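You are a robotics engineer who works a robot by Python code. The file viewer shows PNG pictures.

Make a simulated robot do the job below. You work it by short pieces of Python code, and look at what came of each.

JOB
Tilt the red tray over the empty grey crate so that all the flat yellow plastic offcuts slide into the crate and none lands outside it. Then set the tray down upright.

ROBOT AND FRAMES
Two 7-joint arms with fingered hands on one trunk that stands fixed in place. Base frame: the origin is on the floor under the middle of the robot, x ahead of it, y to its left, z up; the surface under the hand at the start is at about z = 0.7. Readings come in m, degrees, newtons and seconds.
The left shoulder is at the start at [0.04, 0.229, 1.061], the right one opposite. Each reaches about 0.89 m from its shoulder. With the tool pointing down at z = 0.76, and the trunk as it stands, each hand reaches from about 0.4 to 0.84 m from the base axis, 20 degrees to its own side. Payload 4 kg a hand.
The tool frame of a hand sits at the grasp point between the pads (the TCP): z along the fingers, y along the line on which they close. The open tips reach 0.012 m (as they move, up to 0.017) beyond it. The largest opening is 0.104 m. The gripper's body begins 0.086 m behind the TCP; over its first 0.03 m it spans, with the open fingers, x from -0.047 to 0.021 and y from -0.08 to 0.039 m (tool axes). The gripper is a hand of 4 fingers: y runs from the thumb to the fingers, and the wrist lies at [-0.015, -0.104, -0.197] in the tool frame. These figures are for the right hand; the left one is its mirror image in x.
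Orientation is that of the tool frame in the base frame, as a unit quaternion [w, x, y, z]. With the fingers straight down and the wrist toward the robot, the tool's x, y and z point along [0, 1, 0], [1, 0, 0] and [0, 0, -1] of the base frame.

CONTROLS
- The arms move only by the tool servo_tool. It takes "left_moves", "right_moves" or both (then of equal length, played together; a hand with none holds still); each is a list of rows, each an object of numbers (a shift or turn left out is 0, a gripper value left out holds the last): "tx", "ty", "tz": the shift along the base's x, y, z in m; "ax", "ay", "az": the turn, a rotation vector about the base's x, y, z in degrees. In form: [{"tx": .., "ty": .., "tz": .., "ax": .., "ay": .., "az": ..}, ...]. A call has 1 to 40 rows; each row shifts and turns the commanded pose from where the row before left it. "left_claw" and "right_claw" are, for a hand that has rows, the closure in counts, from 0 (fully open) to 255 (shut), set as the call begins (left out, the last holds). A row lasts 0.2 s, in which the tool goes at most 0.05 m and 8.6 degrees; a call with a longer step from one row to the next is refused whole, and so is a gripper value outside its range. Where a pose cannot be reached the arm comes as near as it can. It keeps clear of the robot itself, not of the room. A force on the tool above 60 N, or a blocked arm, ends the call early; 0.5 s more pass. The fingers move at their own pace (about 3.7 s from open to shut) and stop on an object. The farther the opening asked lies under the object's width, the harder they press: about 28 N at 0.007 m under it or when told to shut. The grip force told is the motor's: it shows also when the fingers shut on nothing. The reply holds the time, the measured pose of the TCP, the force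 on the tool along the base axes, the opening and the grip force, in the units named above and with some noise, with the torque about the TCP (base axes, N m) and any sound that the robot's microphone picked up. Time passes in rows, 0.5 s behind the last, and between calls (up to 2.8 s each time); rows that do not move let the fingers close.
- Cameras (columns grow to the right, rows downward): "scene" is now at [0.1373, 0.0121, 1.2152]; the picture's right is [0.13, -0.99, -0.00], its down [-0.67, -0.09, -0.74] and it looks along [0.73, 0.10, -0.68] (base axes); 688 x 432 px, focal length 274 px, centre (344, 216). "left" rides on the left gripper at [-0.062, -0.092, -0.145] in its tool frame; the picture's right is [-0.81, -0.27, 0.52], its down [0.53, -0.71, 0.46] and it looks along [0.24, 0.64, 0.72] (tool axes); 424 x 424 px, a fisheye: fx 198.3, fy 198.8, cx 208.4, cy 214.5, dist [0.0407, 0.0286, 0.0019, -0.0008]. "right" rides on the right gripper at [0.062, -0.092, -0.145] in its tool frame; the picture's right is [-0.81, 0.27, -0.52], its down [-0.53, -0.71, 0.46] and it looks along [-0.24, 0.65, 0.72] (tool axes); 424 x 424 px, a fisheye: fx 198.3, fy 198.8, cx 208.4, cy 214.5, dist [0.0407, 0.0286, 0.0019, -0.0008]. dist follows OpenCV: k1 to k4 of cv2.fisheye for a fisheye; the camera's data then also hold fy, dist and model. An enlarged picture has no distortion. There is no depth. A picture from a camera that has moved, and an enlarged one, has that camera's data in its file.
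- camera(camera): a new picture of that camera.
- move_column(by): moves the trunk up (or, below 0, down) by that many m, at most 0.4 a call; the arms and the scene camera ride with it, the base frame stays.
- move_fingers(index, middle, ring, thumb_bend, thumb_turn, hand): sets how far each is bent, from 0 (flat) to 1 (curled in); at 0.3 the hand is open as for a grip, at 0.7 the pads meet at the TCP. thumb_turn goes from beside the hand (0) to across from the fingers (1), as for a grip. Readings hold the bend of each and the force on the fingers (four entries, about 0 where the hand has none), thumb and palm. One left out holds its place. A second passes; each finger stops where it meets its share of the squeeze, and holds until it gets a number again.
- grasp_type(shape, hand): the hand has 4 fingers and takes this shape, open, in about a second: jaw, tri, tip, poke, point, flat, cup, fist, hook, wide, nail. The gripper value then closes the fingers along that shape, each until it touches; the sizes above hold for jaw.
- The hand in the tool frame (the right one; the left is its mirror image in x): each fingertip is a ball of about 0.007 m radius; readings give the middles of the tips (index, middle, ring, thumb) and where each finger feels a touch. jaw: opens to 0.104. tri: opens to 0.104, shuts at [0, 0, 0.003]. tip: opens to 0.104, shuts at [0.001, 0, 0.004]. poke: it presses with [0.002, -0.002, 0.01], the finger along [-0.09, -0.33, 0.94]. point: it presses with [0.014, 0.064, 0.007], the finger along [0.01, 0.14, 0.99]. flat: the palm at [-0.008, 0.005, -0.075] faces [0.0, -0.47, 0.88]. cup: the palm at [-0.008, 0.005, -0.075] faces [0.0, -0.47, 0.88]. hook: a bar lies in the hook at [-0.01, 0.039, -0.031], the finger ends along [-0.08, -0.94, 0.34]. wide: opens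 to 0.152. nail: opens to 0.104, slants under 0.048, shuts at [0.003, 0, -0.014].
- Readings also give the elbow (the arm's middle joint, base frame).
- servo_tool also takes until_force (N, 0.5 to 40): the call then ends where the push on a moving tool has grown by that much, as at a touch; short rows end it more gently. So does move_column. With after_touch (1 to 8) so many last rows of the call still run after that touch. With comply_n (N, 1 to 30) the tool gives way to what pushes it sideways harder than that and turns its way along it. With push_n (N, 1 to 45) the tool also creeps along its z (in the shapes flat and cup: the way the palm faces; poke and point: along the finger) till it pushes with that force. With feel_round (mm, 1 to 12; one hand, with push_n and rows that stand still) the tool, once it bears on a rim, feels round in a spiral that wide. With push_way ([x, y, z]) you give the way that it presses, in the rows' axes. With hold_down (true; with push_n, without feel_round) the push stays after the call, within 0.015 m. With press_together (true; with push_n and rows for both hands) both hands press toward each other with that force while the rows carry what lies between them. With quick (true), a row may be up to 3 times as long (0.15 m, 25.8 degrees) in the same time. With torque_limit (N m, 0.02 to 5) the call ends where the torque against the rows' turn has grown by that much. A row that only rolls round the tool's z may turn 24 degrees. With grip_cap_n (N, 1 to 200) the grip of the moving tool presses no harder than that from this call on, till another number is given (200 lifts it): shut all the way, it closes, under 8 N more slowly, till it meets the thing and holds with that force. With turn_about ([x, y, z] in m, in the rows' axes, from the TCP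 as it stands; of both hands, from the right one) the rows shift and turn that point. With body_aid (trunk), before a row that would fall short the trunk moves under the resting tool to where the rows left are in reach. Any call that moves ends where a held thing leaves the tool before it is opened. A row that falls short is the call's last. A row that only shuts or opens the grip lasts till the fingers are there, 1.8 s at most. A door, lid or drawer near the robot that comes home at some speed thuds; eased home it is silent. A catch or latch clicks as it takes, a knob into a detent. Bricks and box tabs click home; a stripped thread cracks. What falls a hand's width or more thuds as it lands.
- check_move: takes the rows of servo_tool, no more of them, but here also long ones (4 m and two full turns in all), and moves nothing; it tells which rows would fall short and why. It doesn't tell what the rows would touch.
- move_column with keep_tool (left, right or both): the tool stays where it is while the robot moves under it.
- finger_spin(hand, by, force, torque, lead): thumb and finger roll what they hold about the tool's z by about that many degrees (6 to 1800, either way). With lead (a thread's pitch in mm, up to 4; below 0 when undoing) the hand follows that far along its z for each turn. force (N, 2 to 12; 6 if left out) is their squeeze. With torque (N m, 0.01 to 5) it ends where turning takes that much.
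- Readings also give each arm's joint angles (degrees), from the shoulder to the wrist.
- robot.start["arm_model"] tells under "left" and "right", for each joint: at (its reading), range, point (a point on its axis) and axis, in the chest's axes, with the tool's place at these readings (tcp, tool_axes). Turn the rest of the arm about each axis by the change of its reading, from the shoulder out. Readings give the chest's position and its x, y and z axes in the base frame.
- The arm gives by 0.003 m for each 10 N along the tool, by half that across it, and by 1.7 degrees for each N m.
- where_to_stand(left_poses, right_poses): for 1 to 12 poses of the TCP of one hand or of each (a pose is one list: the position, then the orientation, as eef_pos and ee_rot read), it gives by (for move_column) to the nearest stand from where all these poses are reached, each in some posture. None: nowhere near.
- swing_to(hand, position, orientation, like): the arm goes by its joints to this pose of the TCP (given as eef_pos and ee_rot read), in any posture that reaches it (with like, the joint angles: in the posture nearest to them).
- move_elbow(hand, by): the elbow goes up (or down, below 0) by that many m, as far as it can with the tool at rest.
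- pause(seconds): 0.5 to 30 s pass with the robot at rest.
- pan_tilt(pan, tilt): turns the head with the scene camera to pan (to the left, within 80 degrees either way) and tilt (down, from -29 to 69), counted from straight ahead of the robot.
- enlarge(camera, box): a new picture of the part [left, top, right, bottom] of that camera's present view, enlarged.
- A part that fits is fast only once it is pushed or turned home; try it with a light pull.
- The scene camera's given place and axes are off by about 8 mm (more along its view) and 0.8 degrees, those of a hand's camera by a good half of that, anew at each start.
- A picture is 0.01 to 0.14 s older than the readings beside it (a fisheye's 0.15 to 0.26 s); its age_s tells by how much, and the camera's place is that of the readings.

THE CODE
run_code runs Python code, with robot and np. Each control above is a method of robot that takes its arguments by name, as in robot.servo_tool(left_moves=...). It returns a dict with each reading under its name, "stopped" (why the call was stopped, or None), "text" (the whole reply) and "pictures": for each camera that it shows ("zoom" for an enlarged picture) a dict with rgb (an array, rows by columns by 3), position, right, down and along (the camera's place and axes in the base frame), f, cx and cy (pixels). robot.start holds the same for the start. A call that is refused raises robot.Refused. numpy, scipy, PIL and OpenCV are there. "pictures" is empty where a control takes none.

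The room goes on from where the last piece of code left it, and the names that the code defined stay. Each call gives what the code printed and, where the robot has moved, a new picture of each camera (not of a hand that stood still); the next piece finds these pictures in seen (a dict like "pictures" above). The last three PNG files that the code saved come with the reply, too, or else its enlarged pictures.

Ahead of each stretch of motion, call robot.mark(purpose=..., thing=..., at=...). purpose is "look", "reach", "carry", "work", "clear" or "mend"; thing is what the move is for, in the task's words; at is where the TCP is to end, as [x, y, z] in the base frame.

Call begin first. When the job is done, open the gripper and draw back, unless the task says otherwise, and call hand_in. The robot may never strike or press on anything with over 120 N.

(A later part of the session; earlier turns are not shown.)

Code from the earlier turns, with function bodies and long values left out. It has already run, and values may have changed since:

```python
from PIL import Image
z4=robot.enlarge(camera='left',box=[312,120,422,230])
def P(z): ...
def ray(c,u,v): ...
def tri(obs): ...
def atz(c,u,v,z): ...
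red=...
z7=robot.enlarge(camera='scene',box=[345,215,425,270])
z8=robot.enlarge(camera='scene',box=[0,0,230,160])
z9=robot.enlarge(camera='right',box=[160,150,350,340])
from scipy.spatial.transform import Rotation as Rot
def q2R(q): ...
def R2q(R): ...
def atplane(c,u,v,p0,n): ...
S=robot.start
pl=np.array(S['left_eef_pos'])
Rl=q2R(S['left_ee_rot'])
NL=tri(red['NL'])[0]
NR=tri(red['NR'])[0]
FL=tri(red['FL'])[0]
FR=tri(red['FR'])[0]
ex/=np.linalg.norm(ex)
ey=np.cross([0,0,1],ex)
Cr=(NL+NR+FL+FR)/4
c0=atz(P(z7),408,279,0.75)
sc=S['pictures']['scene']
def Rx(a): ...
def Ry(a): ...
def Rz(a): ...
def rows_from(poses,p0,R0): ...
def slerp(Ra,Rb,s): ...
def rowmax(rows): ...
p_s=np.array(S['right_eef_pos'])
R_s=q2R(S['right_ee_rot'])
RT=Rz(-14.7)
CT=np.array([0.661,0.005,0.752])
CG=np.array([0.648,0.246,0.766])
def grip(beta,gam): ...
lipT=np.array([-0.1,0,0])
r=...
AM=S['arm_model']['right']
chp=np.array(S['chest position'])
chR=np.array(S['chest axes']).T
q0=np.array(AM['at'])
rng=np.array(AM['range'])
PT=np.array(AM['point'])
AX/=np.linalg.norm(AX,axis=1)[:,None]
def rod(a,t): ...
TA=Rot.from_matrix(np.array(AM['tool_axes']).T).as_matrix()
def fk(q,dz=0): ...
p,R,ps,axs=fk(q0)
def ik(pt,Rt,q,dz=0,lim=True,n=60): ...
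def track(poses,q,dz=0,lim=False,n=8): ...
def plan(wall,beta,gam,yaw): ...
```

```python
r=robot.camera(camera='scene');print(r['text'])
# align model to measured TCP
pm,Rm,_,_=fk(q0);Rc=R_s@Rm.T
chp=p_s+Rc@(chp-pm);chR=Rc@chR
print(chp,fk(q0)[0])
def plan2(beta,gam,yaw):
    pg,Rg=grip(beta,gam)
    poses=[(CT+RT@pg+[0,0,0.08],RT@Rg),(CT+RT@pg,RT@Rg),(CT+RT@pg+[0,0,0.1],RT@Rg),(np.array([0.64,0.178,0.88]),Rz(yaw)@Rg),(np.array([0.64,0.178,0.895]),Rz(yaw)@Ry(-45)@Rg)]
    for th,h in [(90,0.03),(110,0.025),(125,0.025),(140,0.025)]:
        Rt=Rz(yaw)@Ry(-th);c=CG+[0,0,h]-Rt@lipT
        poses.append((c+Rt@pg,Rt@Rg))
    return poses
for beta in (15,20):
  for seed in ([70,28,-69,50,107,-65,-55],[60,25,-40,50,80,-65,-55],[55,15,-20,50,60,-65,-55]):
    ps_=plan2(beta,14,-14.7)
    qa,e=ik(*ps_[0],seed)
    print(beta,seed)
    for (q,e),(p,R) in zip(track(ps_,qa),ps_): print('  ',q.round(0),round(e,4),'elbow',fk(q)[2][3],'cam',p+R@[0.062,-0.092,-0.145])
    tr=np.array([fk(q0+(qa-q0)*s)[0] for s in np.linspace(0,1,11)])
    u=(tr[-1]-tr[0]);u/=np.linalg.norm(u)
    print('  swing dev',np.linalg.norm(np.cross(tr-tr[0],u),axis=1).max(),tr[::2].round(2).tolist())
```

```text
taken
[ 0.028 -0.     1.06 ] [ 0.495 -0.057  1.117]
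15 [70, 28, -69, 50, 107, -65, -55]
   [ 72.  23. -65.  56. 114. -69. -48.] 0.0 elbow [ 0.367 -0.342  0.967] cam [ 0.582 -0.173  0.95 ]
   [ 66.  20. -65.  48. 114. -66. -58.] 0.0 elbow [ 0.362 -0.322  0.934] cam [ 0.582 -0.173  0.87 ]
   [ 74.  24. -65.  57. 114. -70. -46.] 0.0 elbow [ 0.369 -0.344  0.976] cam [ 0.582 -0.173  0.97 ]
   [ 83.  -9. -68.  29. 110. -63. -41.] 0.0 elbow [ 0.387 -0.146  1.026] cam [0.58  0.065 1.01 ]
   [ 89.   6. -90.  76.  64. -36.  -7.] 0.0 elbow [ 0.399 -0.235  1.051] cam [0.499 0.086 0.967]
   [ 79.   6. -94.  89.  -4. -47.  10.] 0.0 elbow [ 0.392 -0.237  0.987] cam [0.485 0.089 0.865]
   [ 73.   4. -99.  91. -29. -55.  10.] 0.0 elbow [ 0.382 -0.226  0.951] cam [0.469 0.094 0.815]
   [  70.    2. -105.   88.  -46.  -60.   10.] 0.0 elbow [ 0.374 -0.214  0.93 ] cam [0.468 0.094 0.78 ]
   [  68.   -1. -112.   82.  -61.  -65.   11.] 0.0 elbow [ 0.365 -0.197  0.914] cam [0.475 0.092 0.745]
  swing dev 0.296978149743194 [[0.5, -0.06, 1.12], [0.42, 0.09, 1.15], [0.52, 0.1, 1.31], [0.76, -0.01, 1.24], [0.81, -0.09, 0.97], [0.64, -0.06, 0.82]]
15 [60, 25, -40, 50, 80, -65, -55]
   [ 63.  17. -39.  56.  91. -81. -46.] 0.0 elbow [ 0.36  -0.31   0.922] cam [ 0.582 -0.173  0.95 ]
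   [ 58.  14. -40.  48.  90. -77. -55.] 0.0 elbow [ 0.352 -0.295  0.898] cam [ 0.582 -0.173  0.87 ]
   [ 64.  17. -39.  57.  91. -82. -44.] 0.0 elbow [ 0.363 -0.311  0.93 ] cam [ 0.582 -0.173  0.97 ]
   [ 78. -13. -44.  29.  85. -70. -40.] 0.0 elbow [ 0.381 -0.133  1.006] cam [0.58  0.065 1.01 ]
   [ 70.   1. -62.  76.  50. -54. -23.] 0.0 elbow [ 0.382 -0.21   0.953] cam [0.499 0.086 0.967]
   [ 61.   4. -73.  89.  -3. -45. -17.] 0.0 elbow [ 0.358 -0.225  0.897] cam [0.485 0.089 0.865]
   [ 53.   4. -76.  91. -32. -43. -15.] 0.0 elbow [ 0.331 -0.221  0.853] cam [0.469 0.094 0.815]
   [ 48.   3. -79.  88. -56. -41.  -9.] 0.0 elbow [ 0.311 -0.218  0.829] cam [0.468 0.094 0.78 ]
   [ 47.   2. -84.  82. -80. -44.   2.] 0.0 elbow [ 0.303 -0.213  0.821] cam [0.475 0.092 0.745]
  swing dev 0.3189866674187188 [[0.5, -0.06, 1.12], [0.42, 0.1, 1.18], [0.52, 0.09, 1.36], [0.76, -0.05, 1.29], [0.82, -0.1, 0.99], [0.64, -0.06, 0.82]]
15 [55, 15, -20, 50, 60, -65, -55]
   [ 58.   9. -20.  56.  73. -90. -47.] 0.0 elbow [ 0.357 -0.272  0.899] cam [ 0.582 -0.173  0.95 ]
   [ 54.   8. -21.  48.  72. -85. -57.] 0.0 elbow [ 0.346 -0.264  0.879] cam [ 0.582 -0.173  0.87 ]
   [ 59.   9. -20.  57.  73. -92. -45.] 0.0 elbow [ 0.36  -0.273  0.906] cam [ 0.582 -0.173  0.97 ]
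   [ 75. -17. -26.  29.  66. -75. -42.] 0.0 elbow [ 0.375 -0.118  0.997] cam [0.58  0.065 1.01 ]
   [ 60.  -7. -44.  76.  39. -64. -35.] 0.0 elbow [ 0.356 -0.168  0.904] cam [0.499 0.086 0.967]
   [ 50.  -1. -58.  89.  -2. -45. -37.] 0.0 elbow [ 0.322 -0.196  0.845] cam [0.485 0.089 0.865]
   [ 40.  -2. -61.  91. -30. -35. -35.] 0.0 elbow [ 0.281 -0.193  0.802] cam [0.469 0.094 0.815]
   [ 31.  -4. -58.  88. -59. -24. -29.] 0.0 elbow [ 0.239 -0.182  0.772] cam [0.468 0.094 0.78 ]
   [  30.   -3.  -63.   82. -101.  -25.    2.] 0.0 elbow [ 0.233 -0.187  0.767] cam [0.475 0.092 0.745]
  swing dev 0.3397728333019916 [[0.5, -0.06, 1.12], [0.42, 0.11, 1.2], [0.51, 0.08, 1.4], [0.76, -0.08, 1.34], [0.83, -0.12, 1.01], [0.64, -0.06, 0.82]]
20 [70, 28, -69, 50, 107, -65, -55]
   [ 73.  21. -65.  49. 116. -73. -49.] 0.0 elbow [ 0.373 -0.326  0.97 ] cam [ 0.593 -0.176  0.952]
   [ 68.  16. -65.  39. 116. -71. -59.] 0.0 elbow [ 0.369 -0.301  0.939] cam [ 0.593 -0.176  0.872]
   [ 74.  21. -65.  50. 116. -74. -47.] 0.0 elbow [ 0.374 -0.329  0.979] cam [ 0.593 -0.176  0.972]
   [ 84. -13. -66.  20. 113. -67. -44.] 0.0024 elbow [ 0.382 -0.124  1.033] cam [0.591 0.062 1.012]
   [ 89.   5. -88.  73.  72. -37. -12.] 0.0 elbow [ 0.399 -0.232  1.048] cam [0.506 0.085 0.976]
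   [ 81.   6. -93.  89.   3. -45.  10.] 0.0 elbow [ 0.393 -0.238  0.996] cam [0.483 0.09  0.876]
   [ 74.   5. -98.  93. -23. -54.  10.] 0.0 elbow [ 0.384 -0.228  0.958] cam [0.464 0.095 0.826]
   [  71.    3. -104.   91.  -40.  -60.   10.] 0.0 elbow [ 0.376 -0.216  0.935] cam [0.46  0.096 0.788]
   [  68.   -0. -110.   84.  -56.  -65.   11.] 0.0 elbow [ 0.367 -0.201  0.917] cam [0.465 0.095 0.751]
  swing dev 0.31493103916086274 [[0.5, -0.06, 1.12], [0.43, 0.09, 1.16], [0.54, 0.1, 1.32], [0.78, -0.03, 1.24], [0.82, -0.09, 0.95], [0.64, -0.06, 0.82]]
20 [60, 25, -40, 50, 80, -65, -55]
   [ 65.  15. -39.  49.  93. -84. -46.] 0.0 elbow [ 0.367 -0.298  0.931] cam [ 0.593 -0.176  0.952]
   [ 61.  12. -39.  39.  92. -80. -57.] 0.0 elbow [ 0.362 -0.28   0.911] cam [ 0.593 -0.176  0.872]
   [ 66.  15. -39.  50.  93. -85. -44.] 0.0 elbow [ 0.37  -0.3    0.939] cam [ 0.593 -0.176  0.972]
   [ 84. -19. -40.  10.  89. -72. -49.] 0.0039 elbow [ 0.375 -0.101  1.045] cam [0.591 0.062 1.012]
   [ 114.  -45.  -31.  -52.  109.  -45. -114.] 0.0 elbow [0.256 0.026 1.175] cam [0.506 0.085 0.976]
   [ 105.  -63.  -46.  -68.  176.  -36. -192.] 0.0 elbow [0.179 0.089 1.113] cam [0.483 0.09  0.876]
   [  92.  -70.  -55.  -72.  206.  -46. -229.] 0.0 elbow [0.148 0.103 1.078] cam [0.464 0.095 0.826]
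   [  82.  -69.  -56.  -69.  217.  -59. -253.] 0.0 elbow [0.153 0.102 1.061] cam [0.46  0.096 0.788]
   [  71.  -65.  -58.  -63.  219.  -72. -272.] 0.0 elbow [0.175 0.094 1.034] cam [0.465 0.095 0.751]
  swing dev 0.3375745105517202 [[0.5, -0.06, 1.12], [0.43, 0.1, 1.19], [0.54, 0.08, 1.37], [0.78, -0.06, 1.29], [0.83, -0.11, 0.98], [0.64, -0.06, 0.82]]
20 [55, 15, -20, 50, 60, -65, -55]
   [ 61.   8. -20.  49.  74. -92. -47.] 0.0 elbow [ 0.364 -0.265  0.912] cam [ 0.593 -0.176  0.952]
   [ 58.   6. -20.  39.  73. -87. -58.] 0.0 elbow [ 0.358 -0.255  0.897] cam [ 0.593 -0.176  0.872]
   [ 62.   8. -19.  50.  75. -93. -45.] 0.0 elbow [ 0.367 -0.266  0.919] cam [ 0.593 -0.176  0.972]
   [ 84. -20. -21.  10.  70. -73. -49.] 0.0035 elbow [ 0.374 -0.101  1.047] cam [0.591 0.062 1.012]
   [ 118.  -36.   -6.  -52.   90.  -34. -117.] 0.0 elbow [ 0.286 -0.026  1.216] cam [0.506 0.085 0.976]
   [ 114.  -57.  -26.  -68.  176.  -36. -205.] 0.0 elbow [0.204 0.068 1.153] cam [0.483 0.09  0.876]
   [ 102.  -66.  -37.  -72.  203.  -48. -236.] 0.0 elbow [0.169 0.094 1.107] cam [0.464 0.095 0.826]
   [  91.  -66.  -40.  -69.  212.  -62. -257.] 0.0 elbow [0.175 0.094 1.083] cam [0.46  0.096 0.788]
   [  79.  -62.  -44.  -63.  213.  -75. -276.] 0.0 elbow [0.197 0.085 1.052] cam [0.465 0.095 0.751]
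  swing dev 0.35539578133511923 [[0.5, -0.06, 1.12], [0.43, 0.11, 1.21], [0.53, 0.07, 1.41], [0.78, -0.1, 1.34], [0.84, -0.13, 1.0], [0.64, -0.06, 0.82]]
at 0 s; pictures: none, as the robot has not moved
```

```python
def plan3(beta,gam,yaw,side=1):
    Rg=np.array([[0,1,0],[1,0,0],[0,0,-1.]])@Ry(beta)@Rx(-gam);pg=np.array([-0.0925,0.003,-0.016])-Rg@np.array([0,0,0.0035]);lip=np.array([0,.075*side,0]);tl=lambda th:Rx(-th*side)
    poses=[(CT+RT@pg+[0,0,0.07],RT@Rg),(CT+RT@pg,RT@Rg),(CT+RT@pg+[0,0,0.1],RT@Rg)]
    for th in (0,45):
        Rt=Rz(yaw)@tl(th);c=CG+[0,0,0.11];poses.append((c+Rt@pg,Rt@Rg))
    for th,h in [(90,0.03),(110,0.025),(125,0.025),(135,0.025)]:
        Rt=Rz(yaw)@tl(th);c=CG+[0,0,h]-Rt@lip
        poses.append((c+Rt@pg,Rt@Rg))
    return poses
for beta,side in ((20,1),(40,1),(-20,-1)):
    for yaw in ((35,50,70) if side==1 else (-15,20,50)):
        ps_=plan3(beta,14,yaw,side)
        r=robot.check_move(right_moves=rows_from(ps_,p_s,R_s))
        print(beta,side,yaw,r['text'].split('\n')[0])
        if yaw==50:
            for (q,e),(p,R) in zip(track(ps_,q0),ps_): print('  ',q.round(0),round(e,4),'elbow',fk(q)[2][3],'wrist',fk(q)[2][5],'cam',p+R@[0.062,-0.092,-0.145])
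```

```text
20 1 35 right hand would fall short: row 7, 8, 9 (row 7: joint 2, 5 at its end (1 is at the shoulder); short by 0.019 m and 14.0 degrees; no clear posture reaches the last pose from here; it does with the tool turned by [-4.0, 5.0, 14.0] degrees about the base axes; with body_aid the robot looks for a place from which the rows are in reach)
20 1 50 right hand would fall short: row 7, 8, 9 (row 7: joint 2, 5 at its end (1 is at the shoulder); short by 0.003 m and 2.0 degrees; another posture of the arm reaches the last pose; with body_aid the robot looks for a place from which the rows are in reach)
   [  82.   19.  -98.  109. -155.   86.  -59.] 0.0 elbow [ 0.385 -0.313  1.007] wrist [ 0.409 -0.     0.96 ] cam [0.455 0.079 0.942]
   [  76.   18. -103.  104. -163.   82.  -55.] 0.0 elbow [ 0.378 -0.306  0.969] wrist [ 0.409 -0.     0.89 ] cam [0.455 0.079 0.872]
   [  85.   19.  -96.  110. -152.   87.  -60.] 0.0 elbow [ 0.387 -0.315  1.023] wrist [ 0.409 -0.     0.99 ] cam [0.455 0.079 0.972]
   [  94.   10. -103.   78.  -88.   25. -151.] 0.0 elbow [ 0.398 -0.259  1.073] wrist [0.545 0.016 1.014] cam [0.493 0.092 0.996]
   [ 107.   -2. -116.   89. -136.   45. -120.] 0.0 elbow [ 0.387 -0.193  1.145] wrist [0.455 0.092 1.023] cam [0.433 0.143 0.947]
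   [ 110.  -20. -131.   88. -152.   72. -122.] 0.0 elbow [ 0.358 -0.09   1.147] wrist [0.386 0.149 0.94 ] cam [0.416 0.156 0.851]
   [ 107.  -32. -140.   83. -154.   84. -127.] 0.0 elbow [ 0.332 -0.032  1.118] wrist [0.355 0.175 0.879] cam [0.407 0.164 0.802]
   [ 102.  -39. -149.   77. -156.   90. -133.] 0.0 elbow [0.311 0.001 1.085] wrist [0.342 0.186 0.83 ] cam [0.409 0.163 0.768]
   [  97.  -43. -156.   72. -157.   93. -138.] 0.0 elbow [0.297 0.016 1.058] wrist [0.339 0.189 0.795] cam [0.413 0.159 0.746]
20 1 70 right hand would fall short: row 6, 7, 8, 9 (row 6: joint 5 at its end (1 is at the shoulder); short by 0.002 m and 16.0 degrees; another posture of the arm reaches the last pose; with body_aid the robot looks for a place from which the rows are in reach)
40 1 35 right hand would fall short: row 2, 8, 9 (row 2: joint 3, 5 at its end (1 is at the shoulder); short by 0.013 m and 1.0 degrees; no clear posture reaches the last pose from here; it does with the tool turned by [6.0, 9.0, 10.0] degrees about the base axes; with body_aid the robot looks for a place from which the rows are in reach)
40 1 50 right hand would fall short: row 2, 9 (row 2: joint 3, 5 at its end (1 is at the shoulder); short by 0.013 m and 1.0 degrees; another posture of the arm reaches the last pose; with body_aid the robot looks for a place from which the rows are in reach)
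   [  72.   27.  -93.  114. -171.   75.  -47.] 0.0 elbow [ 0.356 -0.36   0.955] wrist [ 0.397 -0.047  0.926] cam [0.443 0.033 0.939]
   [  66.   26.  -97.  108. -180.   70.  -43.] 0.0 elbow [ 0.344 -0.353  0.92 ] wrist [ 0.397 -0.047  0.856] cam [0.443 0.033 0.869]
   [  75.   27.  -91.  116. -167.   77.  -49.] 0.0 elbow [ 0.36  -0.362  0.971] wrist [ 0.397 -0.047  0.956] cam [0.443 0.033 0.969]
   [ 112.   -6. -148.   70. -117.  -30.  -72.] 0.0 elbow [ 0.381 -0.18   1.161] wrist [ 0.582 -0.015  0.98 ] cam [0.529 0.061 0.993]
   [ 120.   -6. -135.   85. -126.   13.  -96.] 0.0 elbow [ 0.36  -0.17   1.209] wrist [0.499 0.054 1.033] cam [0.46  0.12  0.979]
   [ 126.  -24. -140.   90. -139.   47.  -99.] 0.0 elbow [ 0.319 -0.072  1.217] wrist [0.412 0.127 0.989] cam [0.418 0.155 0.899]
   [ 126.  -37. -144.   88. -136.   61. -104.] 0.0 elbow [ 0.284 -0.006  1.189] wrist [0.367 0.166 0.936] cam [0.397 0.173 0.848]
   [ 122.  -47. -150.   83. -134.   70. -109.] 0.0 elbow [0.258 0.033 1.154] wrist [0.342 0.186 0.889] cam [0.389 0.179 0.808]
   [ 117.  -53. -157.   79. -133.   76. -114.] 0.0 elbow [0.243 0.053 1.123] wrist [0.331 0.195 0.853] cam [0.389 0.179 0.781]
40 1 70 right hand would fall short: row 2, 4, 7, 8, 9 (row 2: joint 3, 5 at its end (1 is at the shoulder); short by 0.013 m and 1.0 degrees; another posture of the arm reaches the last pose; with body_aid the robot looks for a place from which the rows are in reach)
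-20 -1 -15 right hand would fall short: row 4, 5, 7, 8, 9 (row 4: joint 2 at its end (1 is at the shoulder); short by 0.116 m and 0.0 degrees; the last pose is in reach with the trunk moved by -0.1 m; with body_aid the robot looks for a place from which the rows are in reach)
-20 -1 20 every row is in reach
-20 -1 50 right hand would fall short: row 8, 9 (row 8: the arm is stretched; short by 0.007 m and 4.0 degrees; the last pose is in reach with the trunk moved by -0.05 m; with body_aid the robot looks for a place from which the rows are in reach)
   [  93.   -2. -107.   87. -133.  101.  -84.] 0.0 elbow [ 0.397 -0.189  1.062] wrist [0.438 0.112 0.97 ] cam [0.477 0.16  0.899]
   [  86.   -4. -112.   82. -138.   97.  -81.] 0.0 elbow [ 0.393 -0.178  1.021] wrist [0.438 0.112 0.9  ] cam [0.477 0.16  0.829]
   [  96.   -1. -105.   88. -131.  102.  -86.] 0.0 elbow [ 0.397 -0.192  1.08 ] wrist [0.438 0.112 1.   ] cam [0.477 0.16  0.929]
   [  99.    2. -105.   89. -136.   49. -127.] 0.0 elbow [ 0.397 -0.211  1.1  ] wrist [0.456 0.09  1.024] cam [0.429 0.145 0.953]
   [  88.   11.  -94.   78.  -89.   30. -152.] 0.0 elbow [ 0.397 -0.264  1.041] wrist [0.547 0.014 1.014] cam [0.494 0.091 1.003]
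   [  65.    7.  -67.   60.  -52.   43. -179.] 0.0 elbow [ 0.37  -0.247  0.921] wrist [ 0.606 -0.035  0.918] cam [0.567 0.03  0.974]
   [  60.    1.  -58.   43.  -40.   55. -185.] 0.0 elbow [ 0.358 -0.212  0.897] wrist [ 0.631 -0.056  0.855] cam [ 0.61  -0.007  0.932]
   [  61.   -7.  -51.   22.  -32.   68. -188.] 0.0 elbow [ 0.357 -0.167  0.905] wrist [ 0.639 -0.063  0.806] cam [ 0.635 -0.027  0.892]
   [  60.  -10.  -42.   13.  -34.   74. -187.] 0.0114 elbow [ 0.352 -0.147  0.907] wrist [ 0.629 -0.064  0.775] cam [ 0.646 -0.037  0.862]
at 0 s; pictures: scene
```

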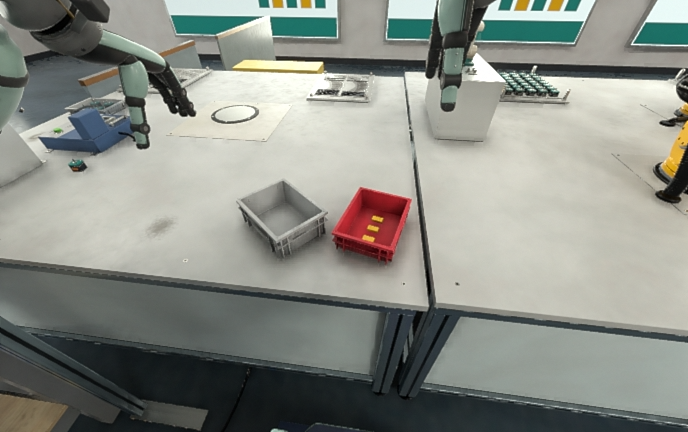

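```python
import time
WALL={'near':(np.array([-0.0925,0,0]),np.array([1.,0,0])),'far':(np.array([0.0925,0,0]),np.array([-1.,0,0])),'right':(np.array([0,-0.0675,0]),np.array([0,1.,0])),'left':(np.array([0,0.0675,0]),np.array([0,-1.,0]))}
def gen(wall,fin,pour,beta,gam):
    w,n=WALL[wall];y=n*(1 if fin else -1);z=np.array([0,0,-1.]);x=np.cross(y,z)
    Rg=np.c_[x,y,z]@Ry(beta*pour)@Rx(-gam if fin else gam)
    pg=w+[0,0,-0.016]-Rg@np.array([0,0,0.0035])
    d=x*pour if pour else n
    lip=d*np.array([0.1,0.075,0])
    return pg,Rg,d,lip
def tilt(d,th): return Rot.from_rotvec(np.cross([0,0,1.],d)*np.radians(th)).as_matrix()
def plan4(wall,fin,pour,beta,gam,yaw):
    pg,Rg,d,lip=gen(wall,fin,pour,beta,gam)
    poses=[(CT+RT@pg+[0,0,0.07],RT@Rg),(CT+RT@pg,RT@Rg),(CT+RT@pg+[0,0,0.1],RT@Rg)]
    for th,s in ((10,.5),(50,.9)):
        Rt=Rz(-14.7+(yaw+14.7)*s)@tilt(d,th);c=CT+(CG-CT)*s+[0,0,0.11];poses.append((c+Rt@pg,Rt@Rg))
    for th,h in [(90,0.03),(110,0.025),(125,0.025),(140,0.025)]:
        Rt=Rz(yaw)@tilt(d,th);c=CG+[0,0,h]-Rt@lip
        poses.append((c+Rt@pg,Rt@Rg))
    return poses
t0=time.time()
for hand in ('right','left'):
    p0=np.array(S[hand+'_eef_pos']);R0=q2R(S[hand+'_ee_rot']);sg=1 if hand=='right' else -1
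    for wall in WALL:
        for fin in (True,False):
            for pour in (1,-1,0):
                if pour==0 and not fin: continue
                kind='opp' if pour==0 else ('strong' if (pour*sg>0)==fin else 'weak')
                tx=robot.check_move(**{hand+'_moves':rows_from(plan4(wall,fin,pour,25,14,0)[:3],p0,R0)})['text'].split('\n')[0]
                if 'every row' not in tx: print(hand,wall,fin,pour,kind,'GRASP',tx[24:110]);continue
                res=[]
                for yaw in range(-130,141,30):
                    tx=robot.check_move(**{hand+'_moves':rows_from(plan4(wall,fin,pour,25,14,yaw),p0,R0)})['text'].split('\n')[0]
                    res.append(f"{yaw}:"+('OK' if 'every row' in tx else tx.split('row ')[1].split(' (')[0].replace(', ','')))
                print(hand,wall,fin,pour,kind,' '.join(res))
print(time.time()-t0)
```

```text
right near True 1 strong -130:456789 -100:456789 -70:56789 -40:56789 -10:56789 20:6789 50:89 80:6789 110:789 140:56789
right near True -1 weak -130:456789 -100:456789 -70:456789 -40:456789 -10:789 20:OK 50:789 80:56789 110:56789 140:56789
right near True 0 opp -130:456 -100:456 -70:456789 -40:56789 -10:56789 20:56789 50:56789 80:56789 110:56789 140:456789
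right near False 1 weak GRASP ort: row 1, 2, 3 (row 1: joint 7 at its end (1 is at the shoulder); short by 0.211 m a
right near False -1 strong GRASP ort: row 1, 2, 3 (row 1: joint 7 at its end (1 is at the shoulder); short by 0.191 m a
right far True 1 strong GRASP ort: row 1, 2, 3 (row 1: joint 7 at its end (1 is at the shoulder); short by 0.275 m a
right far True -1 weak GRASP ort: row 1, 2, 3 (row 1: joint 7 at its end (1 is at the shoulder); short by 0.27 m an
right far True 0 opp GRASP ort: row 1, 2, 3 (row 1: joint 7 at its end (1 is at the shoulder); short by 0.275 m a
right far False 1 weak -130:56789 -100:56789 -70:56789 -40:456789 -10:456789 20:456789 50:456789 80:456789 110:456789 140:456789
right far False -1 strong GRASP ort: row 1, 2, 3 (row 1: the arm is stretched; short by 0.087 m and 8.0 degrees; no cl
right right True 1 strong GRASP ort: row 1, 2, 3 (row 1: joint 7 at its end (1 is at the shoulder); short by 0.124 m a
right right True -1 weak -130:56789 -100:789 -70:OK -40:89 -10:56789 20:56789 50:56789 80:456789 110:456789 140:456789
right right True 0 opp GRASP ort: row 1, 2, 3 (row 1: joint 7 at its end (1 is at the shoulder); short by 0.111 m a
right right False 1 weak -130:456 -100:456 -70:456789 -40:56789 -10:56789 20:56789 50:56789 80:56789 110:56789 140:56789
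right right False -1 strong GRASP ort: row 1, 2, 3 (row 1: joint 6 at its end (1 is at the shoulder); short by 0.068 m a
right left True 1 strong GRASP ort: row 1, 2, 3 (row 1: joint 2, 6 at its end (1 is at the shoulder); short by 0.087 
right left True -1 weak GRASP ort: row 1, 2, 3 (row 1: joint 2, 6 at its end (1 is at the shoulder); short by 0.157 
right left True 0 opp GRASP ort: row 1, 2, 3 (row 1: joint 2, 6 at its end (1 is at the shoulder); short by 0.121 
right left False 1 weak GRASP ort: row 1, 2, 3 (row 1: joint 7 at its end (1 is at the shoulder); short by 0.154 m a
right left False -1 strong GRASP ort: row 1, 2, 3 (row 1: joint 7 at its end (1 is at the shoulder); short by 0.066 m a
left near True 1 weak -130:56789 -100:56789 -70:6789 -40:89 -10:OK 20:OK 50:9 80:6789 110:6789 140:56789
left near True -1 strong -130:56789 -100:OK -70:OK -40:OK -10:OK 20:9 50:789 80:6789 110:56789 140:56789
left near True 0 opp -130:OK -100:9 -70:6789 -40:6789 -10:6789 20:6789 50:6789 80:789 110:OK 140:56789
left near False 1 strong GRASP rt: row 1, 2, 3 (row 1: joint 5, 7 at its end (1 is at the shoulder); short by 0.027 m
left near False -1 weak GRASP rt: row 1, 2, 3 (row 1: joint 6, 7 at its end (1 is at the shoulder); short by 0.164 m
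left far True 1 weak GRASP rt: row 1, 2, 3 (row 1: joint 6 at its end (1 is at the shoulder); short by 0.233 m an
left far True -1 strong GRASP rt: row 1, 2, 3 (row 1: joint 6 at its end (1 is at the shoulder); short by 0.192 m an
left far True 0 opp GRASP rt: row 1, 2, 3 (row 1: joint 6 at its end (1 is at the shoulder); short by 0.21 m and
left far False 1 strong GRASP rt: row 1, 2, 3 (row 1: the arm is stretched; short by 0.053 m and 3.0 degrees; no cle
left far False -1 weak GRASP rt: row 1, 2, 3 (row 1: the arm is stretched; short by 0.045 m and 3.0 degrees; no cle
left right True 1 weak GRASP rt: row 1, 2, 3 (row 1: the arm would meet the other arm; short by 0.187 m and 29.0 de
left right True -1 strong GRASP rt: row 2 (row 2: joint 2 at its end (1 is at the shoulder); short by 0.029 m and 0.0 
left right True 0 opp GRASP rt: row 1, 2, 3 (row 1: joint 2 at its end (1 is at the shoulder); short by 0.04 m and
left right False 1 strong -130:89 -100:789 -70:6789 -40:56789 -10:56789 20:56789 50:56789 80:6789 110:OK 140:OK
left right False -1 weak GRASP rt: row 1, 2, 3 (row 1: the arm is stretched; short by 0.105 m and 24.0 degrees; no cl
left left True 1 weak -130:456789 -100:456789 -70:456789 -40:456789 -10:56789 20:6789 50:89 80:OK 110:OK 140:9
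left left True -1 strong GRASP rt: row 1, 2, 3 (row 1: the arm is stretched; short by 0.088 m and 23.0 degrees; no cl
left left True 0 opp GRASP rt: row 1, 2, 3 (row 1: the arm is stretched; short by 0.028 m and 7.0 degrees; no cle
left left False 1 strong GRASP rt: row 1, 2, 3 (row 1: the arm is stretched; short by 0.068 m and 14.0 degrees; no cl
left left False -1 weak -130:OK -100:9 -70:6789 -40:56789 -10:56789 20:56789 50:6789 80:6789 110:45678 140:456789
149.00608849525452
at 0 s; pictures: scene
```

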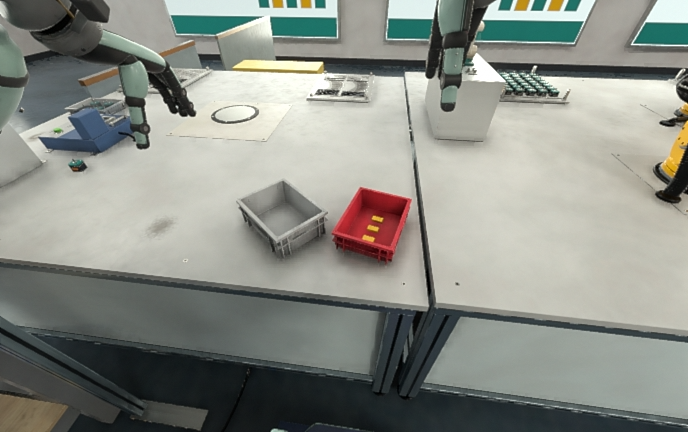

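```python
AM=S['arm_model']['left']
chp=np.array(S['chest position']);chR=Rot.from_matrix(np.array(S['chest axes']).T).as_matrix()
q0=np.array(AM['at']);rng=np.array(AM['range']);PT=np.array(AM['point']);AX=np.array(AM['axis']);AX/=np.linalg.norm(AX,axis=1)[:,None]
TA=Rot.from_matrix(np.array(AM['tool_axes']).T).as_matrix()
p_s=np.array(S['left_eef_pos']);R_s=q2R(S['left_ee_rot'])
pm,Rm,_,_=fk(q0);print(pm,p_s);Rc=R_s@Rm.T;chp=p_s+Rc@(chp-pm);chR=Rc@chR
for beta,yaw in ((30,-85),(30,-100),(30,-115),(35,-100)):
    ps_=plan4('near',True,-1,beta,14,yaw)
    print(beta,yaw,robot.check_move(left_moves=rows_from(ps_,p_s,R_s))['text'].split('\n')[0])
    for (q,e),(p,R) in zip(track(ps_,q0),ps_): print('  ',q.round(0),round(e,4),'tcp',p,'elbow',fk(q)[2][3],'wrist',fk(q)[2][5],'cam',p+R@[-0.062,-0.092,-0.145])
```

```text
[0.497 0.345 1.046] [0.512 0.345 1.04 ]
30 -85 every row is in reach
   [ 40.  32. -45. 112.  35. -59.  56.] 0.0 tcp [0.571 0.03  0.809] elbow [0.262 0.391 0.836] wrist [0.451 0.161 0.945] cam [0.452 0.067 0.943]
   [ 33.  31. -47. 107.  30. -50.  54.] 0.0 tcp [0.571 0.03  0.739] elbow [0.238 0.387 0.814] wrist [0.451 0.161 0.875] cam [0.452 0.067 0.873]
   [ 43.  32. -44. 114.  37. -63.  57.] 0.0 tcp [0.571 0.03  0.839] elbow [0.274 0.391 0.848] wrist [0.451 0.161 0.975] cam [0.452 0.067 0.973]
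   [ 53.  46. -40.  87.  97. -66. -17.] 0.0 tcp [0.597 0.199 0.856] elbow [0.268 0.465 0.925] wrist [0.555 0.359 1.007] cam [0.504 0.283 0.989]
   [ 55.  49. -34.  75. 101. -74. -77.] 0.0 tcp [0.641 0.316 0.868] elbow [0.264 0.478 0.942] wrist [0.568 0.452 1.029] cam [0.518 0.417 0.958]
   [  34.   53.  -18.   87.  108.  -54. -118.] 0.0 tcp [0.653 0.34  0.873] elbow [0.196 0.498 0.895] wrist [0.504 0.477 0.969] cam [0.509 0.452 0.878]
   [  15.   48.   -4.   95.  114.  -45. -143.] 0.0 tcp [0.626 0.338 0.868] elbow [0.143 0.486 0.845] wrist [0.452 0.472 0.911] cam [0.488 0.451 0.827]
   [   8.   39.    6.   96.  119.  -48. -166.] 0.0 tcp [0.607 0.336 0.861] elbow [0.117 0.447 0.8  ] wrist [0.427 0.47  0.862] cam [0.484 0.45  0.789]
   [   6.   29.   13.   92.  124.  -56. -189.] 0.0 tcp [0.59  0.335 0.85 ] elbow [0.11  0.4   0.765] wrist [0.416 0.469 0.808] cam [0.489 0.451 0.752]
30 -100 every row is in reach
   [ 40.  32. -45. 112.  35. -59.  56.] 0.0 tcp [0.571 0.03  0.809] elbow [0.262 0.391 0.836] wrist [0.451 0.161 0.945] cam [0.452 0.067 0.943]
   [ 33.  31. -47. 107.  30. -50.  54.] 0.0 tcp [0.571 0.03  0.739] elbow [0.238 0.387 0.814] wrist [0.451 0.161 0.875] cam [0.452 0.067 0.873]
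   [ 43.  32. -44. 114.  37. -63.  57.] 0.0 tcp [0.571 0.03  0.839] elbow [0.274 0.391 0.848] wrist [0.451 0.161 0.975] cam [0.452 0.067 0.973]
   [ 57.  43. -40.  78. 102. -73. -28.] 0.0 tcp [0.607 0.206 0.856] elbow [0.289 0.447 0.93 ] wrist [0.587 0.37  1.007] cam [0.525 0.301 0.989]
   [ 66.  40. -36.  53. 103. -89. -95.] 0.0 tcp [0.663 0.315 0.868] elbow [0.315 0.436 0.965] wrist [0.624 0.465 1.029] cam [0.567 0.442 0.958]
   [  48.   44.  -21.   64.  113.  -76. -135.] 0.0 tcp [0.677 0.336 0.873] elbow [0.261 0.462 0.908] wrist [0.569 0.506 0.969] cam [0.567 0.481 0.878]
   [  31.   44.   -8.   74.  121.  -69. -155.] 0.0 tcp [0.65  0.34  0.868] elbow [0.209 0.465 0.859] wrist [0.518 0.515 0.911] cam [0.547 0.485 0.827]
   [  24.   39.    0.   75.  126.  -71. -173.] 0.0 tcp [0.631 0.344 0.861] elbow [0.186 0.447 0.826] wrist [0.493 0.519 0.862] cam [0.542 0.486 0.789]
   [  21.   33.    6.   70.  130.  -78. -192.] 0.0 tcp [0.615 0.347 0.85 ] elbow [0.181 0.421 0.802] wrist [0.482 0.521 0.808] cam [0.547 0.485 0.752]
30 -115 left hand would fall short: row 5, 6, 8, 9 (row 5: the arm is stretched; short by 0.026 m and 12.0 degrees; another posture of the arm reaches the last pose; with body_aid the robot looks for a place from which the rows are in reach)
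   [ 40.  32. -45. 112.  35. -59.  56.] 0.0 tcp [0.571 0.03  0.809] elbow [0.262 0.391 0.836] wrist [0.451 0.161 0.945] cam [0.452 0.067 0.943]
   [ 33.  31. -47. 107.  30. -50.  54.] 0.0 tcp [0.571 0.03  0.739] elbow [0.238 0.387 0.814] wrist [0.451 0.161 0.875] cam [0.452 0.067 0.873]
   [ 43.  32. -44. 114.  37. -63.  57.] 0.0 tcp [0.571 0.03  0.839] elbow [0.274 0.391 0.848] wrist [0.451 0.161 0.975] cam [0.452 0.067 0.973]
   [ 61.  38. -41.  66. 104. -81. -39.] 0.0 tcp [0.618 0.212 0.856] elbow [0.313 0.425 0.94 ] wrist [0.619 0.377 1.007] cam [0.549 0.317 0.989]
   [  87.   21.  -44.    2.   96. -104. -129.] 0.0072 tcp [0.684 0.309 0.868] elbow [0.384 0.334 1.064] wrist [0.672 0.462 1.032] cam [0.621 0.455 0.958]
   [  83.   25.  -33.   -4.  105. -103. -171.] 0.0 tcp [0.699 0.325 0.873] elbow [0.374 0.361 1.045] wrist [0.639 0.518 0.969] cam [0.631 0.494 0.878]
   [  85.   25.  -29.  -21.  109. -108. -199.] 0.0 tcp [0.675 0.337 0.868] elbow [0.375 0.36  1.056] wrist [0.592 0.54  0.911] cam [0.612 0.503 0.827]
   [  80.   27.  -24.  -21.  113. -113. -213.] 0.0 tcp [0.657 0.345 0.861] elbow [0.368 0.372 1.03 ] wrist [0.569 0.55  0.862] cam [0.608 0.505 0.789]
   [  70.   29.  -17.  -11.  120. -117. -221.] 0.0 tcp [0.642 0.352 0.85 ] elbow [0.351 0.387 0.978] wrist [0.559 0.555 0.808] cam [0.613 0.503 0.752]
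35 -100 every row is in reach
   [ 37.  32. -43. 111.  38. -56.  56.] 0.0 tcp [0.571 0.031 0.809] elbow [0.253 0.393 0.83 ] wrist [0.454 0.172 0.936] cam [0.455 0.079 0.941]
   [ 32.  31. -45. 106.  34. -46.  53.] 0.0 tcp [0.571 0.031 0.739] elbow [0.23  0.389 0.809] wrist [0.454 0.172 0.866] cam [0.455 0.079 0.871]
   [ 40.  32. -42. 113.  40. -59.  57.] 0.0 tcp [0.571 0.031 0.839] elbow [0.265 0.393 0.84 ] wrist [0.454 0.172 0.966] cam [0.455 0.079 0.971]
   [ 57.  41. -39.  73. 104. -77. -28.] 0.0 tcp [0.608 0.206 0.856] elbow [0.296 0.439 0.927] wrist [0.598 0.377 1.001] cam [0.535 0.308 0.99 ]
   [ 69.  37. -37.  47. 102. -93. -94.] 0.0 tcp [0.663 0.315 0.868] elbow [0.329 0.422 0.977] wrist [0.638 0.465 1.032] cam [0.576 0.442 0.966]
   [  51.   44.  -23.   62.  111.  -78. -130.] 0.0 tcp [0.677 0.336 0.873] elbow [0.27  0.459 0.917] wrist [0.577 0.505 0.98 ] cam [0.568 0.481 0.89 ]
   [  33.   45.  -10.   74.  118.  -70. -149.] 0.0 tcp [0.651 0.34  0.868] elbow [0.214 0.468 0.868] wrist [0.522 0.514 0.925] cam [0.544 0.485 0.839]
   [  24.   41.   -1.   76.  124.  -70. -167.] 0.0 tcp [0.631 0.344 0.862] elbow [0.187 0.454 0.833] wrist [0.494 0.519 0.877] cam [0.536 0.487 0.8  ]
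   [  20.   35.    6.   73.  128.  -75. -186.] 0.0 tcp [0.615 0.347 0.851] elbow [0.176 0.428 0.805] wrist [0.478 0.522 0.822] cam [0.539 0.486 0.76 ]
at 0 s; pictures: scene
```

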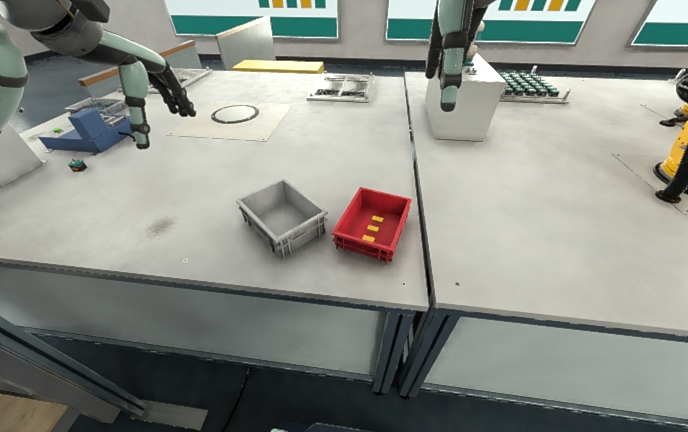

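```python
BETA,GAM=30,14
pg,Rg,dT,lipT=gen('near',True,-1,BETA,GAM)
def sm(s): s=np.clip(s,0,1);return s*s*(3-2*s)
def bez(Ps,s):
    Ps=[np.array(p,float) for p in Ps]
    while len(Ps)>1: Ps=[a+(b-a)*s for a,b in zip(Ps[:-1],Ps[1:])]
    return Ps[0]
def pose(r): return np.array(r['left_eef_pos']),q2R(r['left_ee_rot'])
def show(r):
    print('stopped',r['stopped']);print('\n'.join(l for l in r['text'].split('\n') if not l.startswith('right_')))
p_pre=CT+RT@pg+[0,0,0.06];R_g=RT@Rg
N=16
poses=[(bez([p_s,p_pre+[0,0,0.12],p_pre],sm(i/N)),slerp(R_s,R_g,sm(i/(N-1)))) for i in range(1,N+1)]
rows=rows_from(poses,p_s,R_s);print(rowmax(rows))
tx=robot.check_move(left_moves=rows)['text'];print(tx)
if 'every row' in tx:
    robot.mark(purpose='reach',thing='red tray',at=(CT+RT@pg).tolist())
    r=robot.servo_tool(left_moves=rows,left_claw=145);show(r);cmd=poses[-1];print(cmd[0])
```

```text
(np.float64(0.04426031146239556), np.float64(3.4501509291227204))
every row is in reach
left fingertips at the last pose, as now bent (base frame): [[0.624, 0.016, 0.811], [0.629, 0.03, 0.802], [0.633, 0.046, 0.797], [0.512, 0.037, 0.784]]
stopped None
time: 4.2
left_eef_pos: [0.5691, 0.0299, 0.7993]
left_ee_rot: [0.249, 0.739, 0.612, -0.13]
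left_contact_force: [0.2, 0.7, 0.8]
left_wrist_torque: [-0.01, 0.01, 0.0]
left_grip_width: 0.0445
left_grip_force: 0.1
left_shape: jaw
left_bend: [0.53, 0.53, 0.53, 0.53, 1.0]
left_finger forces: [0.1, 0.0, 0.1, 0.1, 0.1, 0.0]
left_fingertips: [[-0.0068, 0.0284, 0.0032], [0.0108, 0.0292, 0.0048], [0.0267, 0.03, 0.0001], [-0.0007, -0.0291, 0.0031]]
left_joint angles: [39.1, 32.0, -45.9, 112.1, 33.6, -58.1, 57.3]
left_elbow: [0.2486, 0.3918, 0.8385]
left joints allow a turn about the tool's z of: [200.0, -130.0]
trunk travel left (down, up): [-0.266, 0.241]
chest position: [0.0132, -0.0001, 1.0609]
chest axes: [[0.9999, -0.0003, -0.0136], [0.0003, 1.0, 0.0], [0.0136, 0.0, 0.9999]]
head pan, tilt: [7.6, 41.7]
[0.571 0.03  0.799]
at 4 s; pictures: scene, left
```

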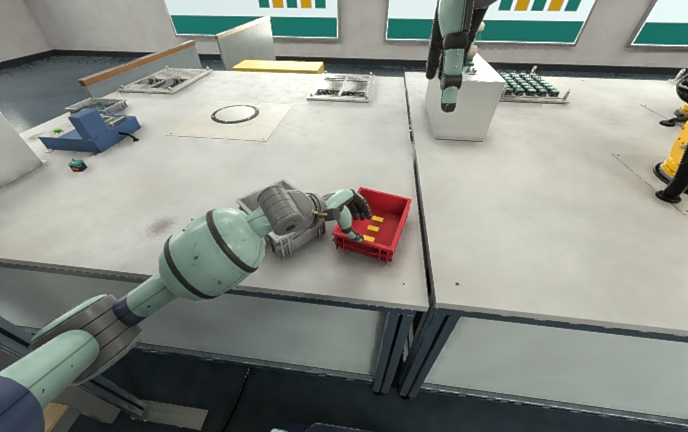

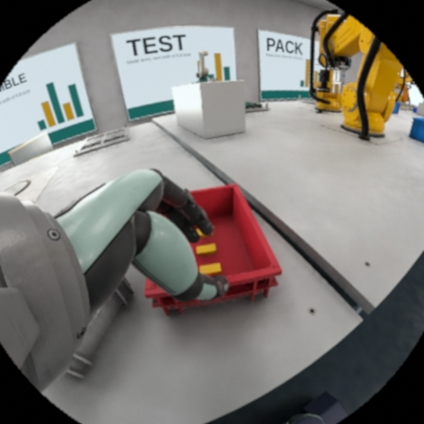

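```python
r_pre=r
y1=robot.enlarge(camera='left',box=[135,170,290,325])
y2=robot.enlarge(camera='scene',box=[312,183,428,268])
y3=robot.enlarge(camera='right',box=[80,185,185,290])
for z in (y1,y2,y3):
    print({a:(b if a!='rgb' else b.shape) for a,b in z['pictures']['zoom'].items()})
def proj(c,X):
    d=np.array(X)-c['position'];return np.array([c['cx']+c['f']*d@c['right']/(d@c['along']),c['cy']+c['f']*d@c['down']/(d@c['along'])])
from PIL import ImageDraw
def boxpts(C,R,h=0.056): return [C+R@np.array([x,y,z]) for z in (0,-h) for x,y in ((-.1,.075),(.1,.075),(.1,-.075),(-.1,-.075))]
def overlay(c,fn,pts=(),balls=(),k=2):
    im=Image.fromarray(c['rgb']);im=im.resize((im.width*k,im.height*k),Image.LANCZOS);d=ImageDraw.Draw(im)
    for X in pts:
        u,v=proj(c,X)*k;d.ellipse([u-2,v-2,u+2,v+2],fill='cyan')
    for X in balls:
        u,v=proj(c,X)*k;rr=0.007*c['f']*k/((X-c['position'])@c['along']);d.ellipse([u-rr,v-rr,u+rr,v+rr],outline='lime')
    im.save(fn)
def tips(r):
    p,R=pose(r);return [p+R@t for t in r['left_fingertips']]
for i,z in enumerate((y1,y2,y3)): overlay(P(z),f'o{i}.png',boxpts(CT,RT),tips(r))
```

```text
{'position': array([0.452, 0.066, 0.933]), 'right': array([-0.384, -0.919, -0.09 ]), 'down': array([-0.525,  0.297, -0.798]), 'along': array([ 0.76 , -0.259, -0.596]), 'f': 471.2, 'cx': 199.6, 'cy': 116.5, 'age_s': 0.207, 'rgb': (424, 424, 3)}
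{'position': array([0.137, 0.012, 1.215]), 'right': array([ 0.132, -0.991, -0.002]), 'down': array([-0.67 , -0.088, -0.738]), 'along': array([ 0.731,  0.099, -0.675]), 'f': 1392.1, 'cx': 211.9, 'cy': 167.7, 'age_s': 0.043, 'rgb': (432, 688, 3)}
{'position': array([0.404, 0.006, 1.262]), 'right': array([ 0.274, -0.81 ,  0.518]), 'down': array([-0.714, -0.532, -0.455]), 'along': array([ 0.644, -0.245, -0.724]), 'f': 651.1, 'cx': 501.1, 'cy': 120.2, 'age_s': 0.238, 'rgb': (424, 424, 3)}
at 4 s; pictures: o0.png, o1.png, o2.png
```

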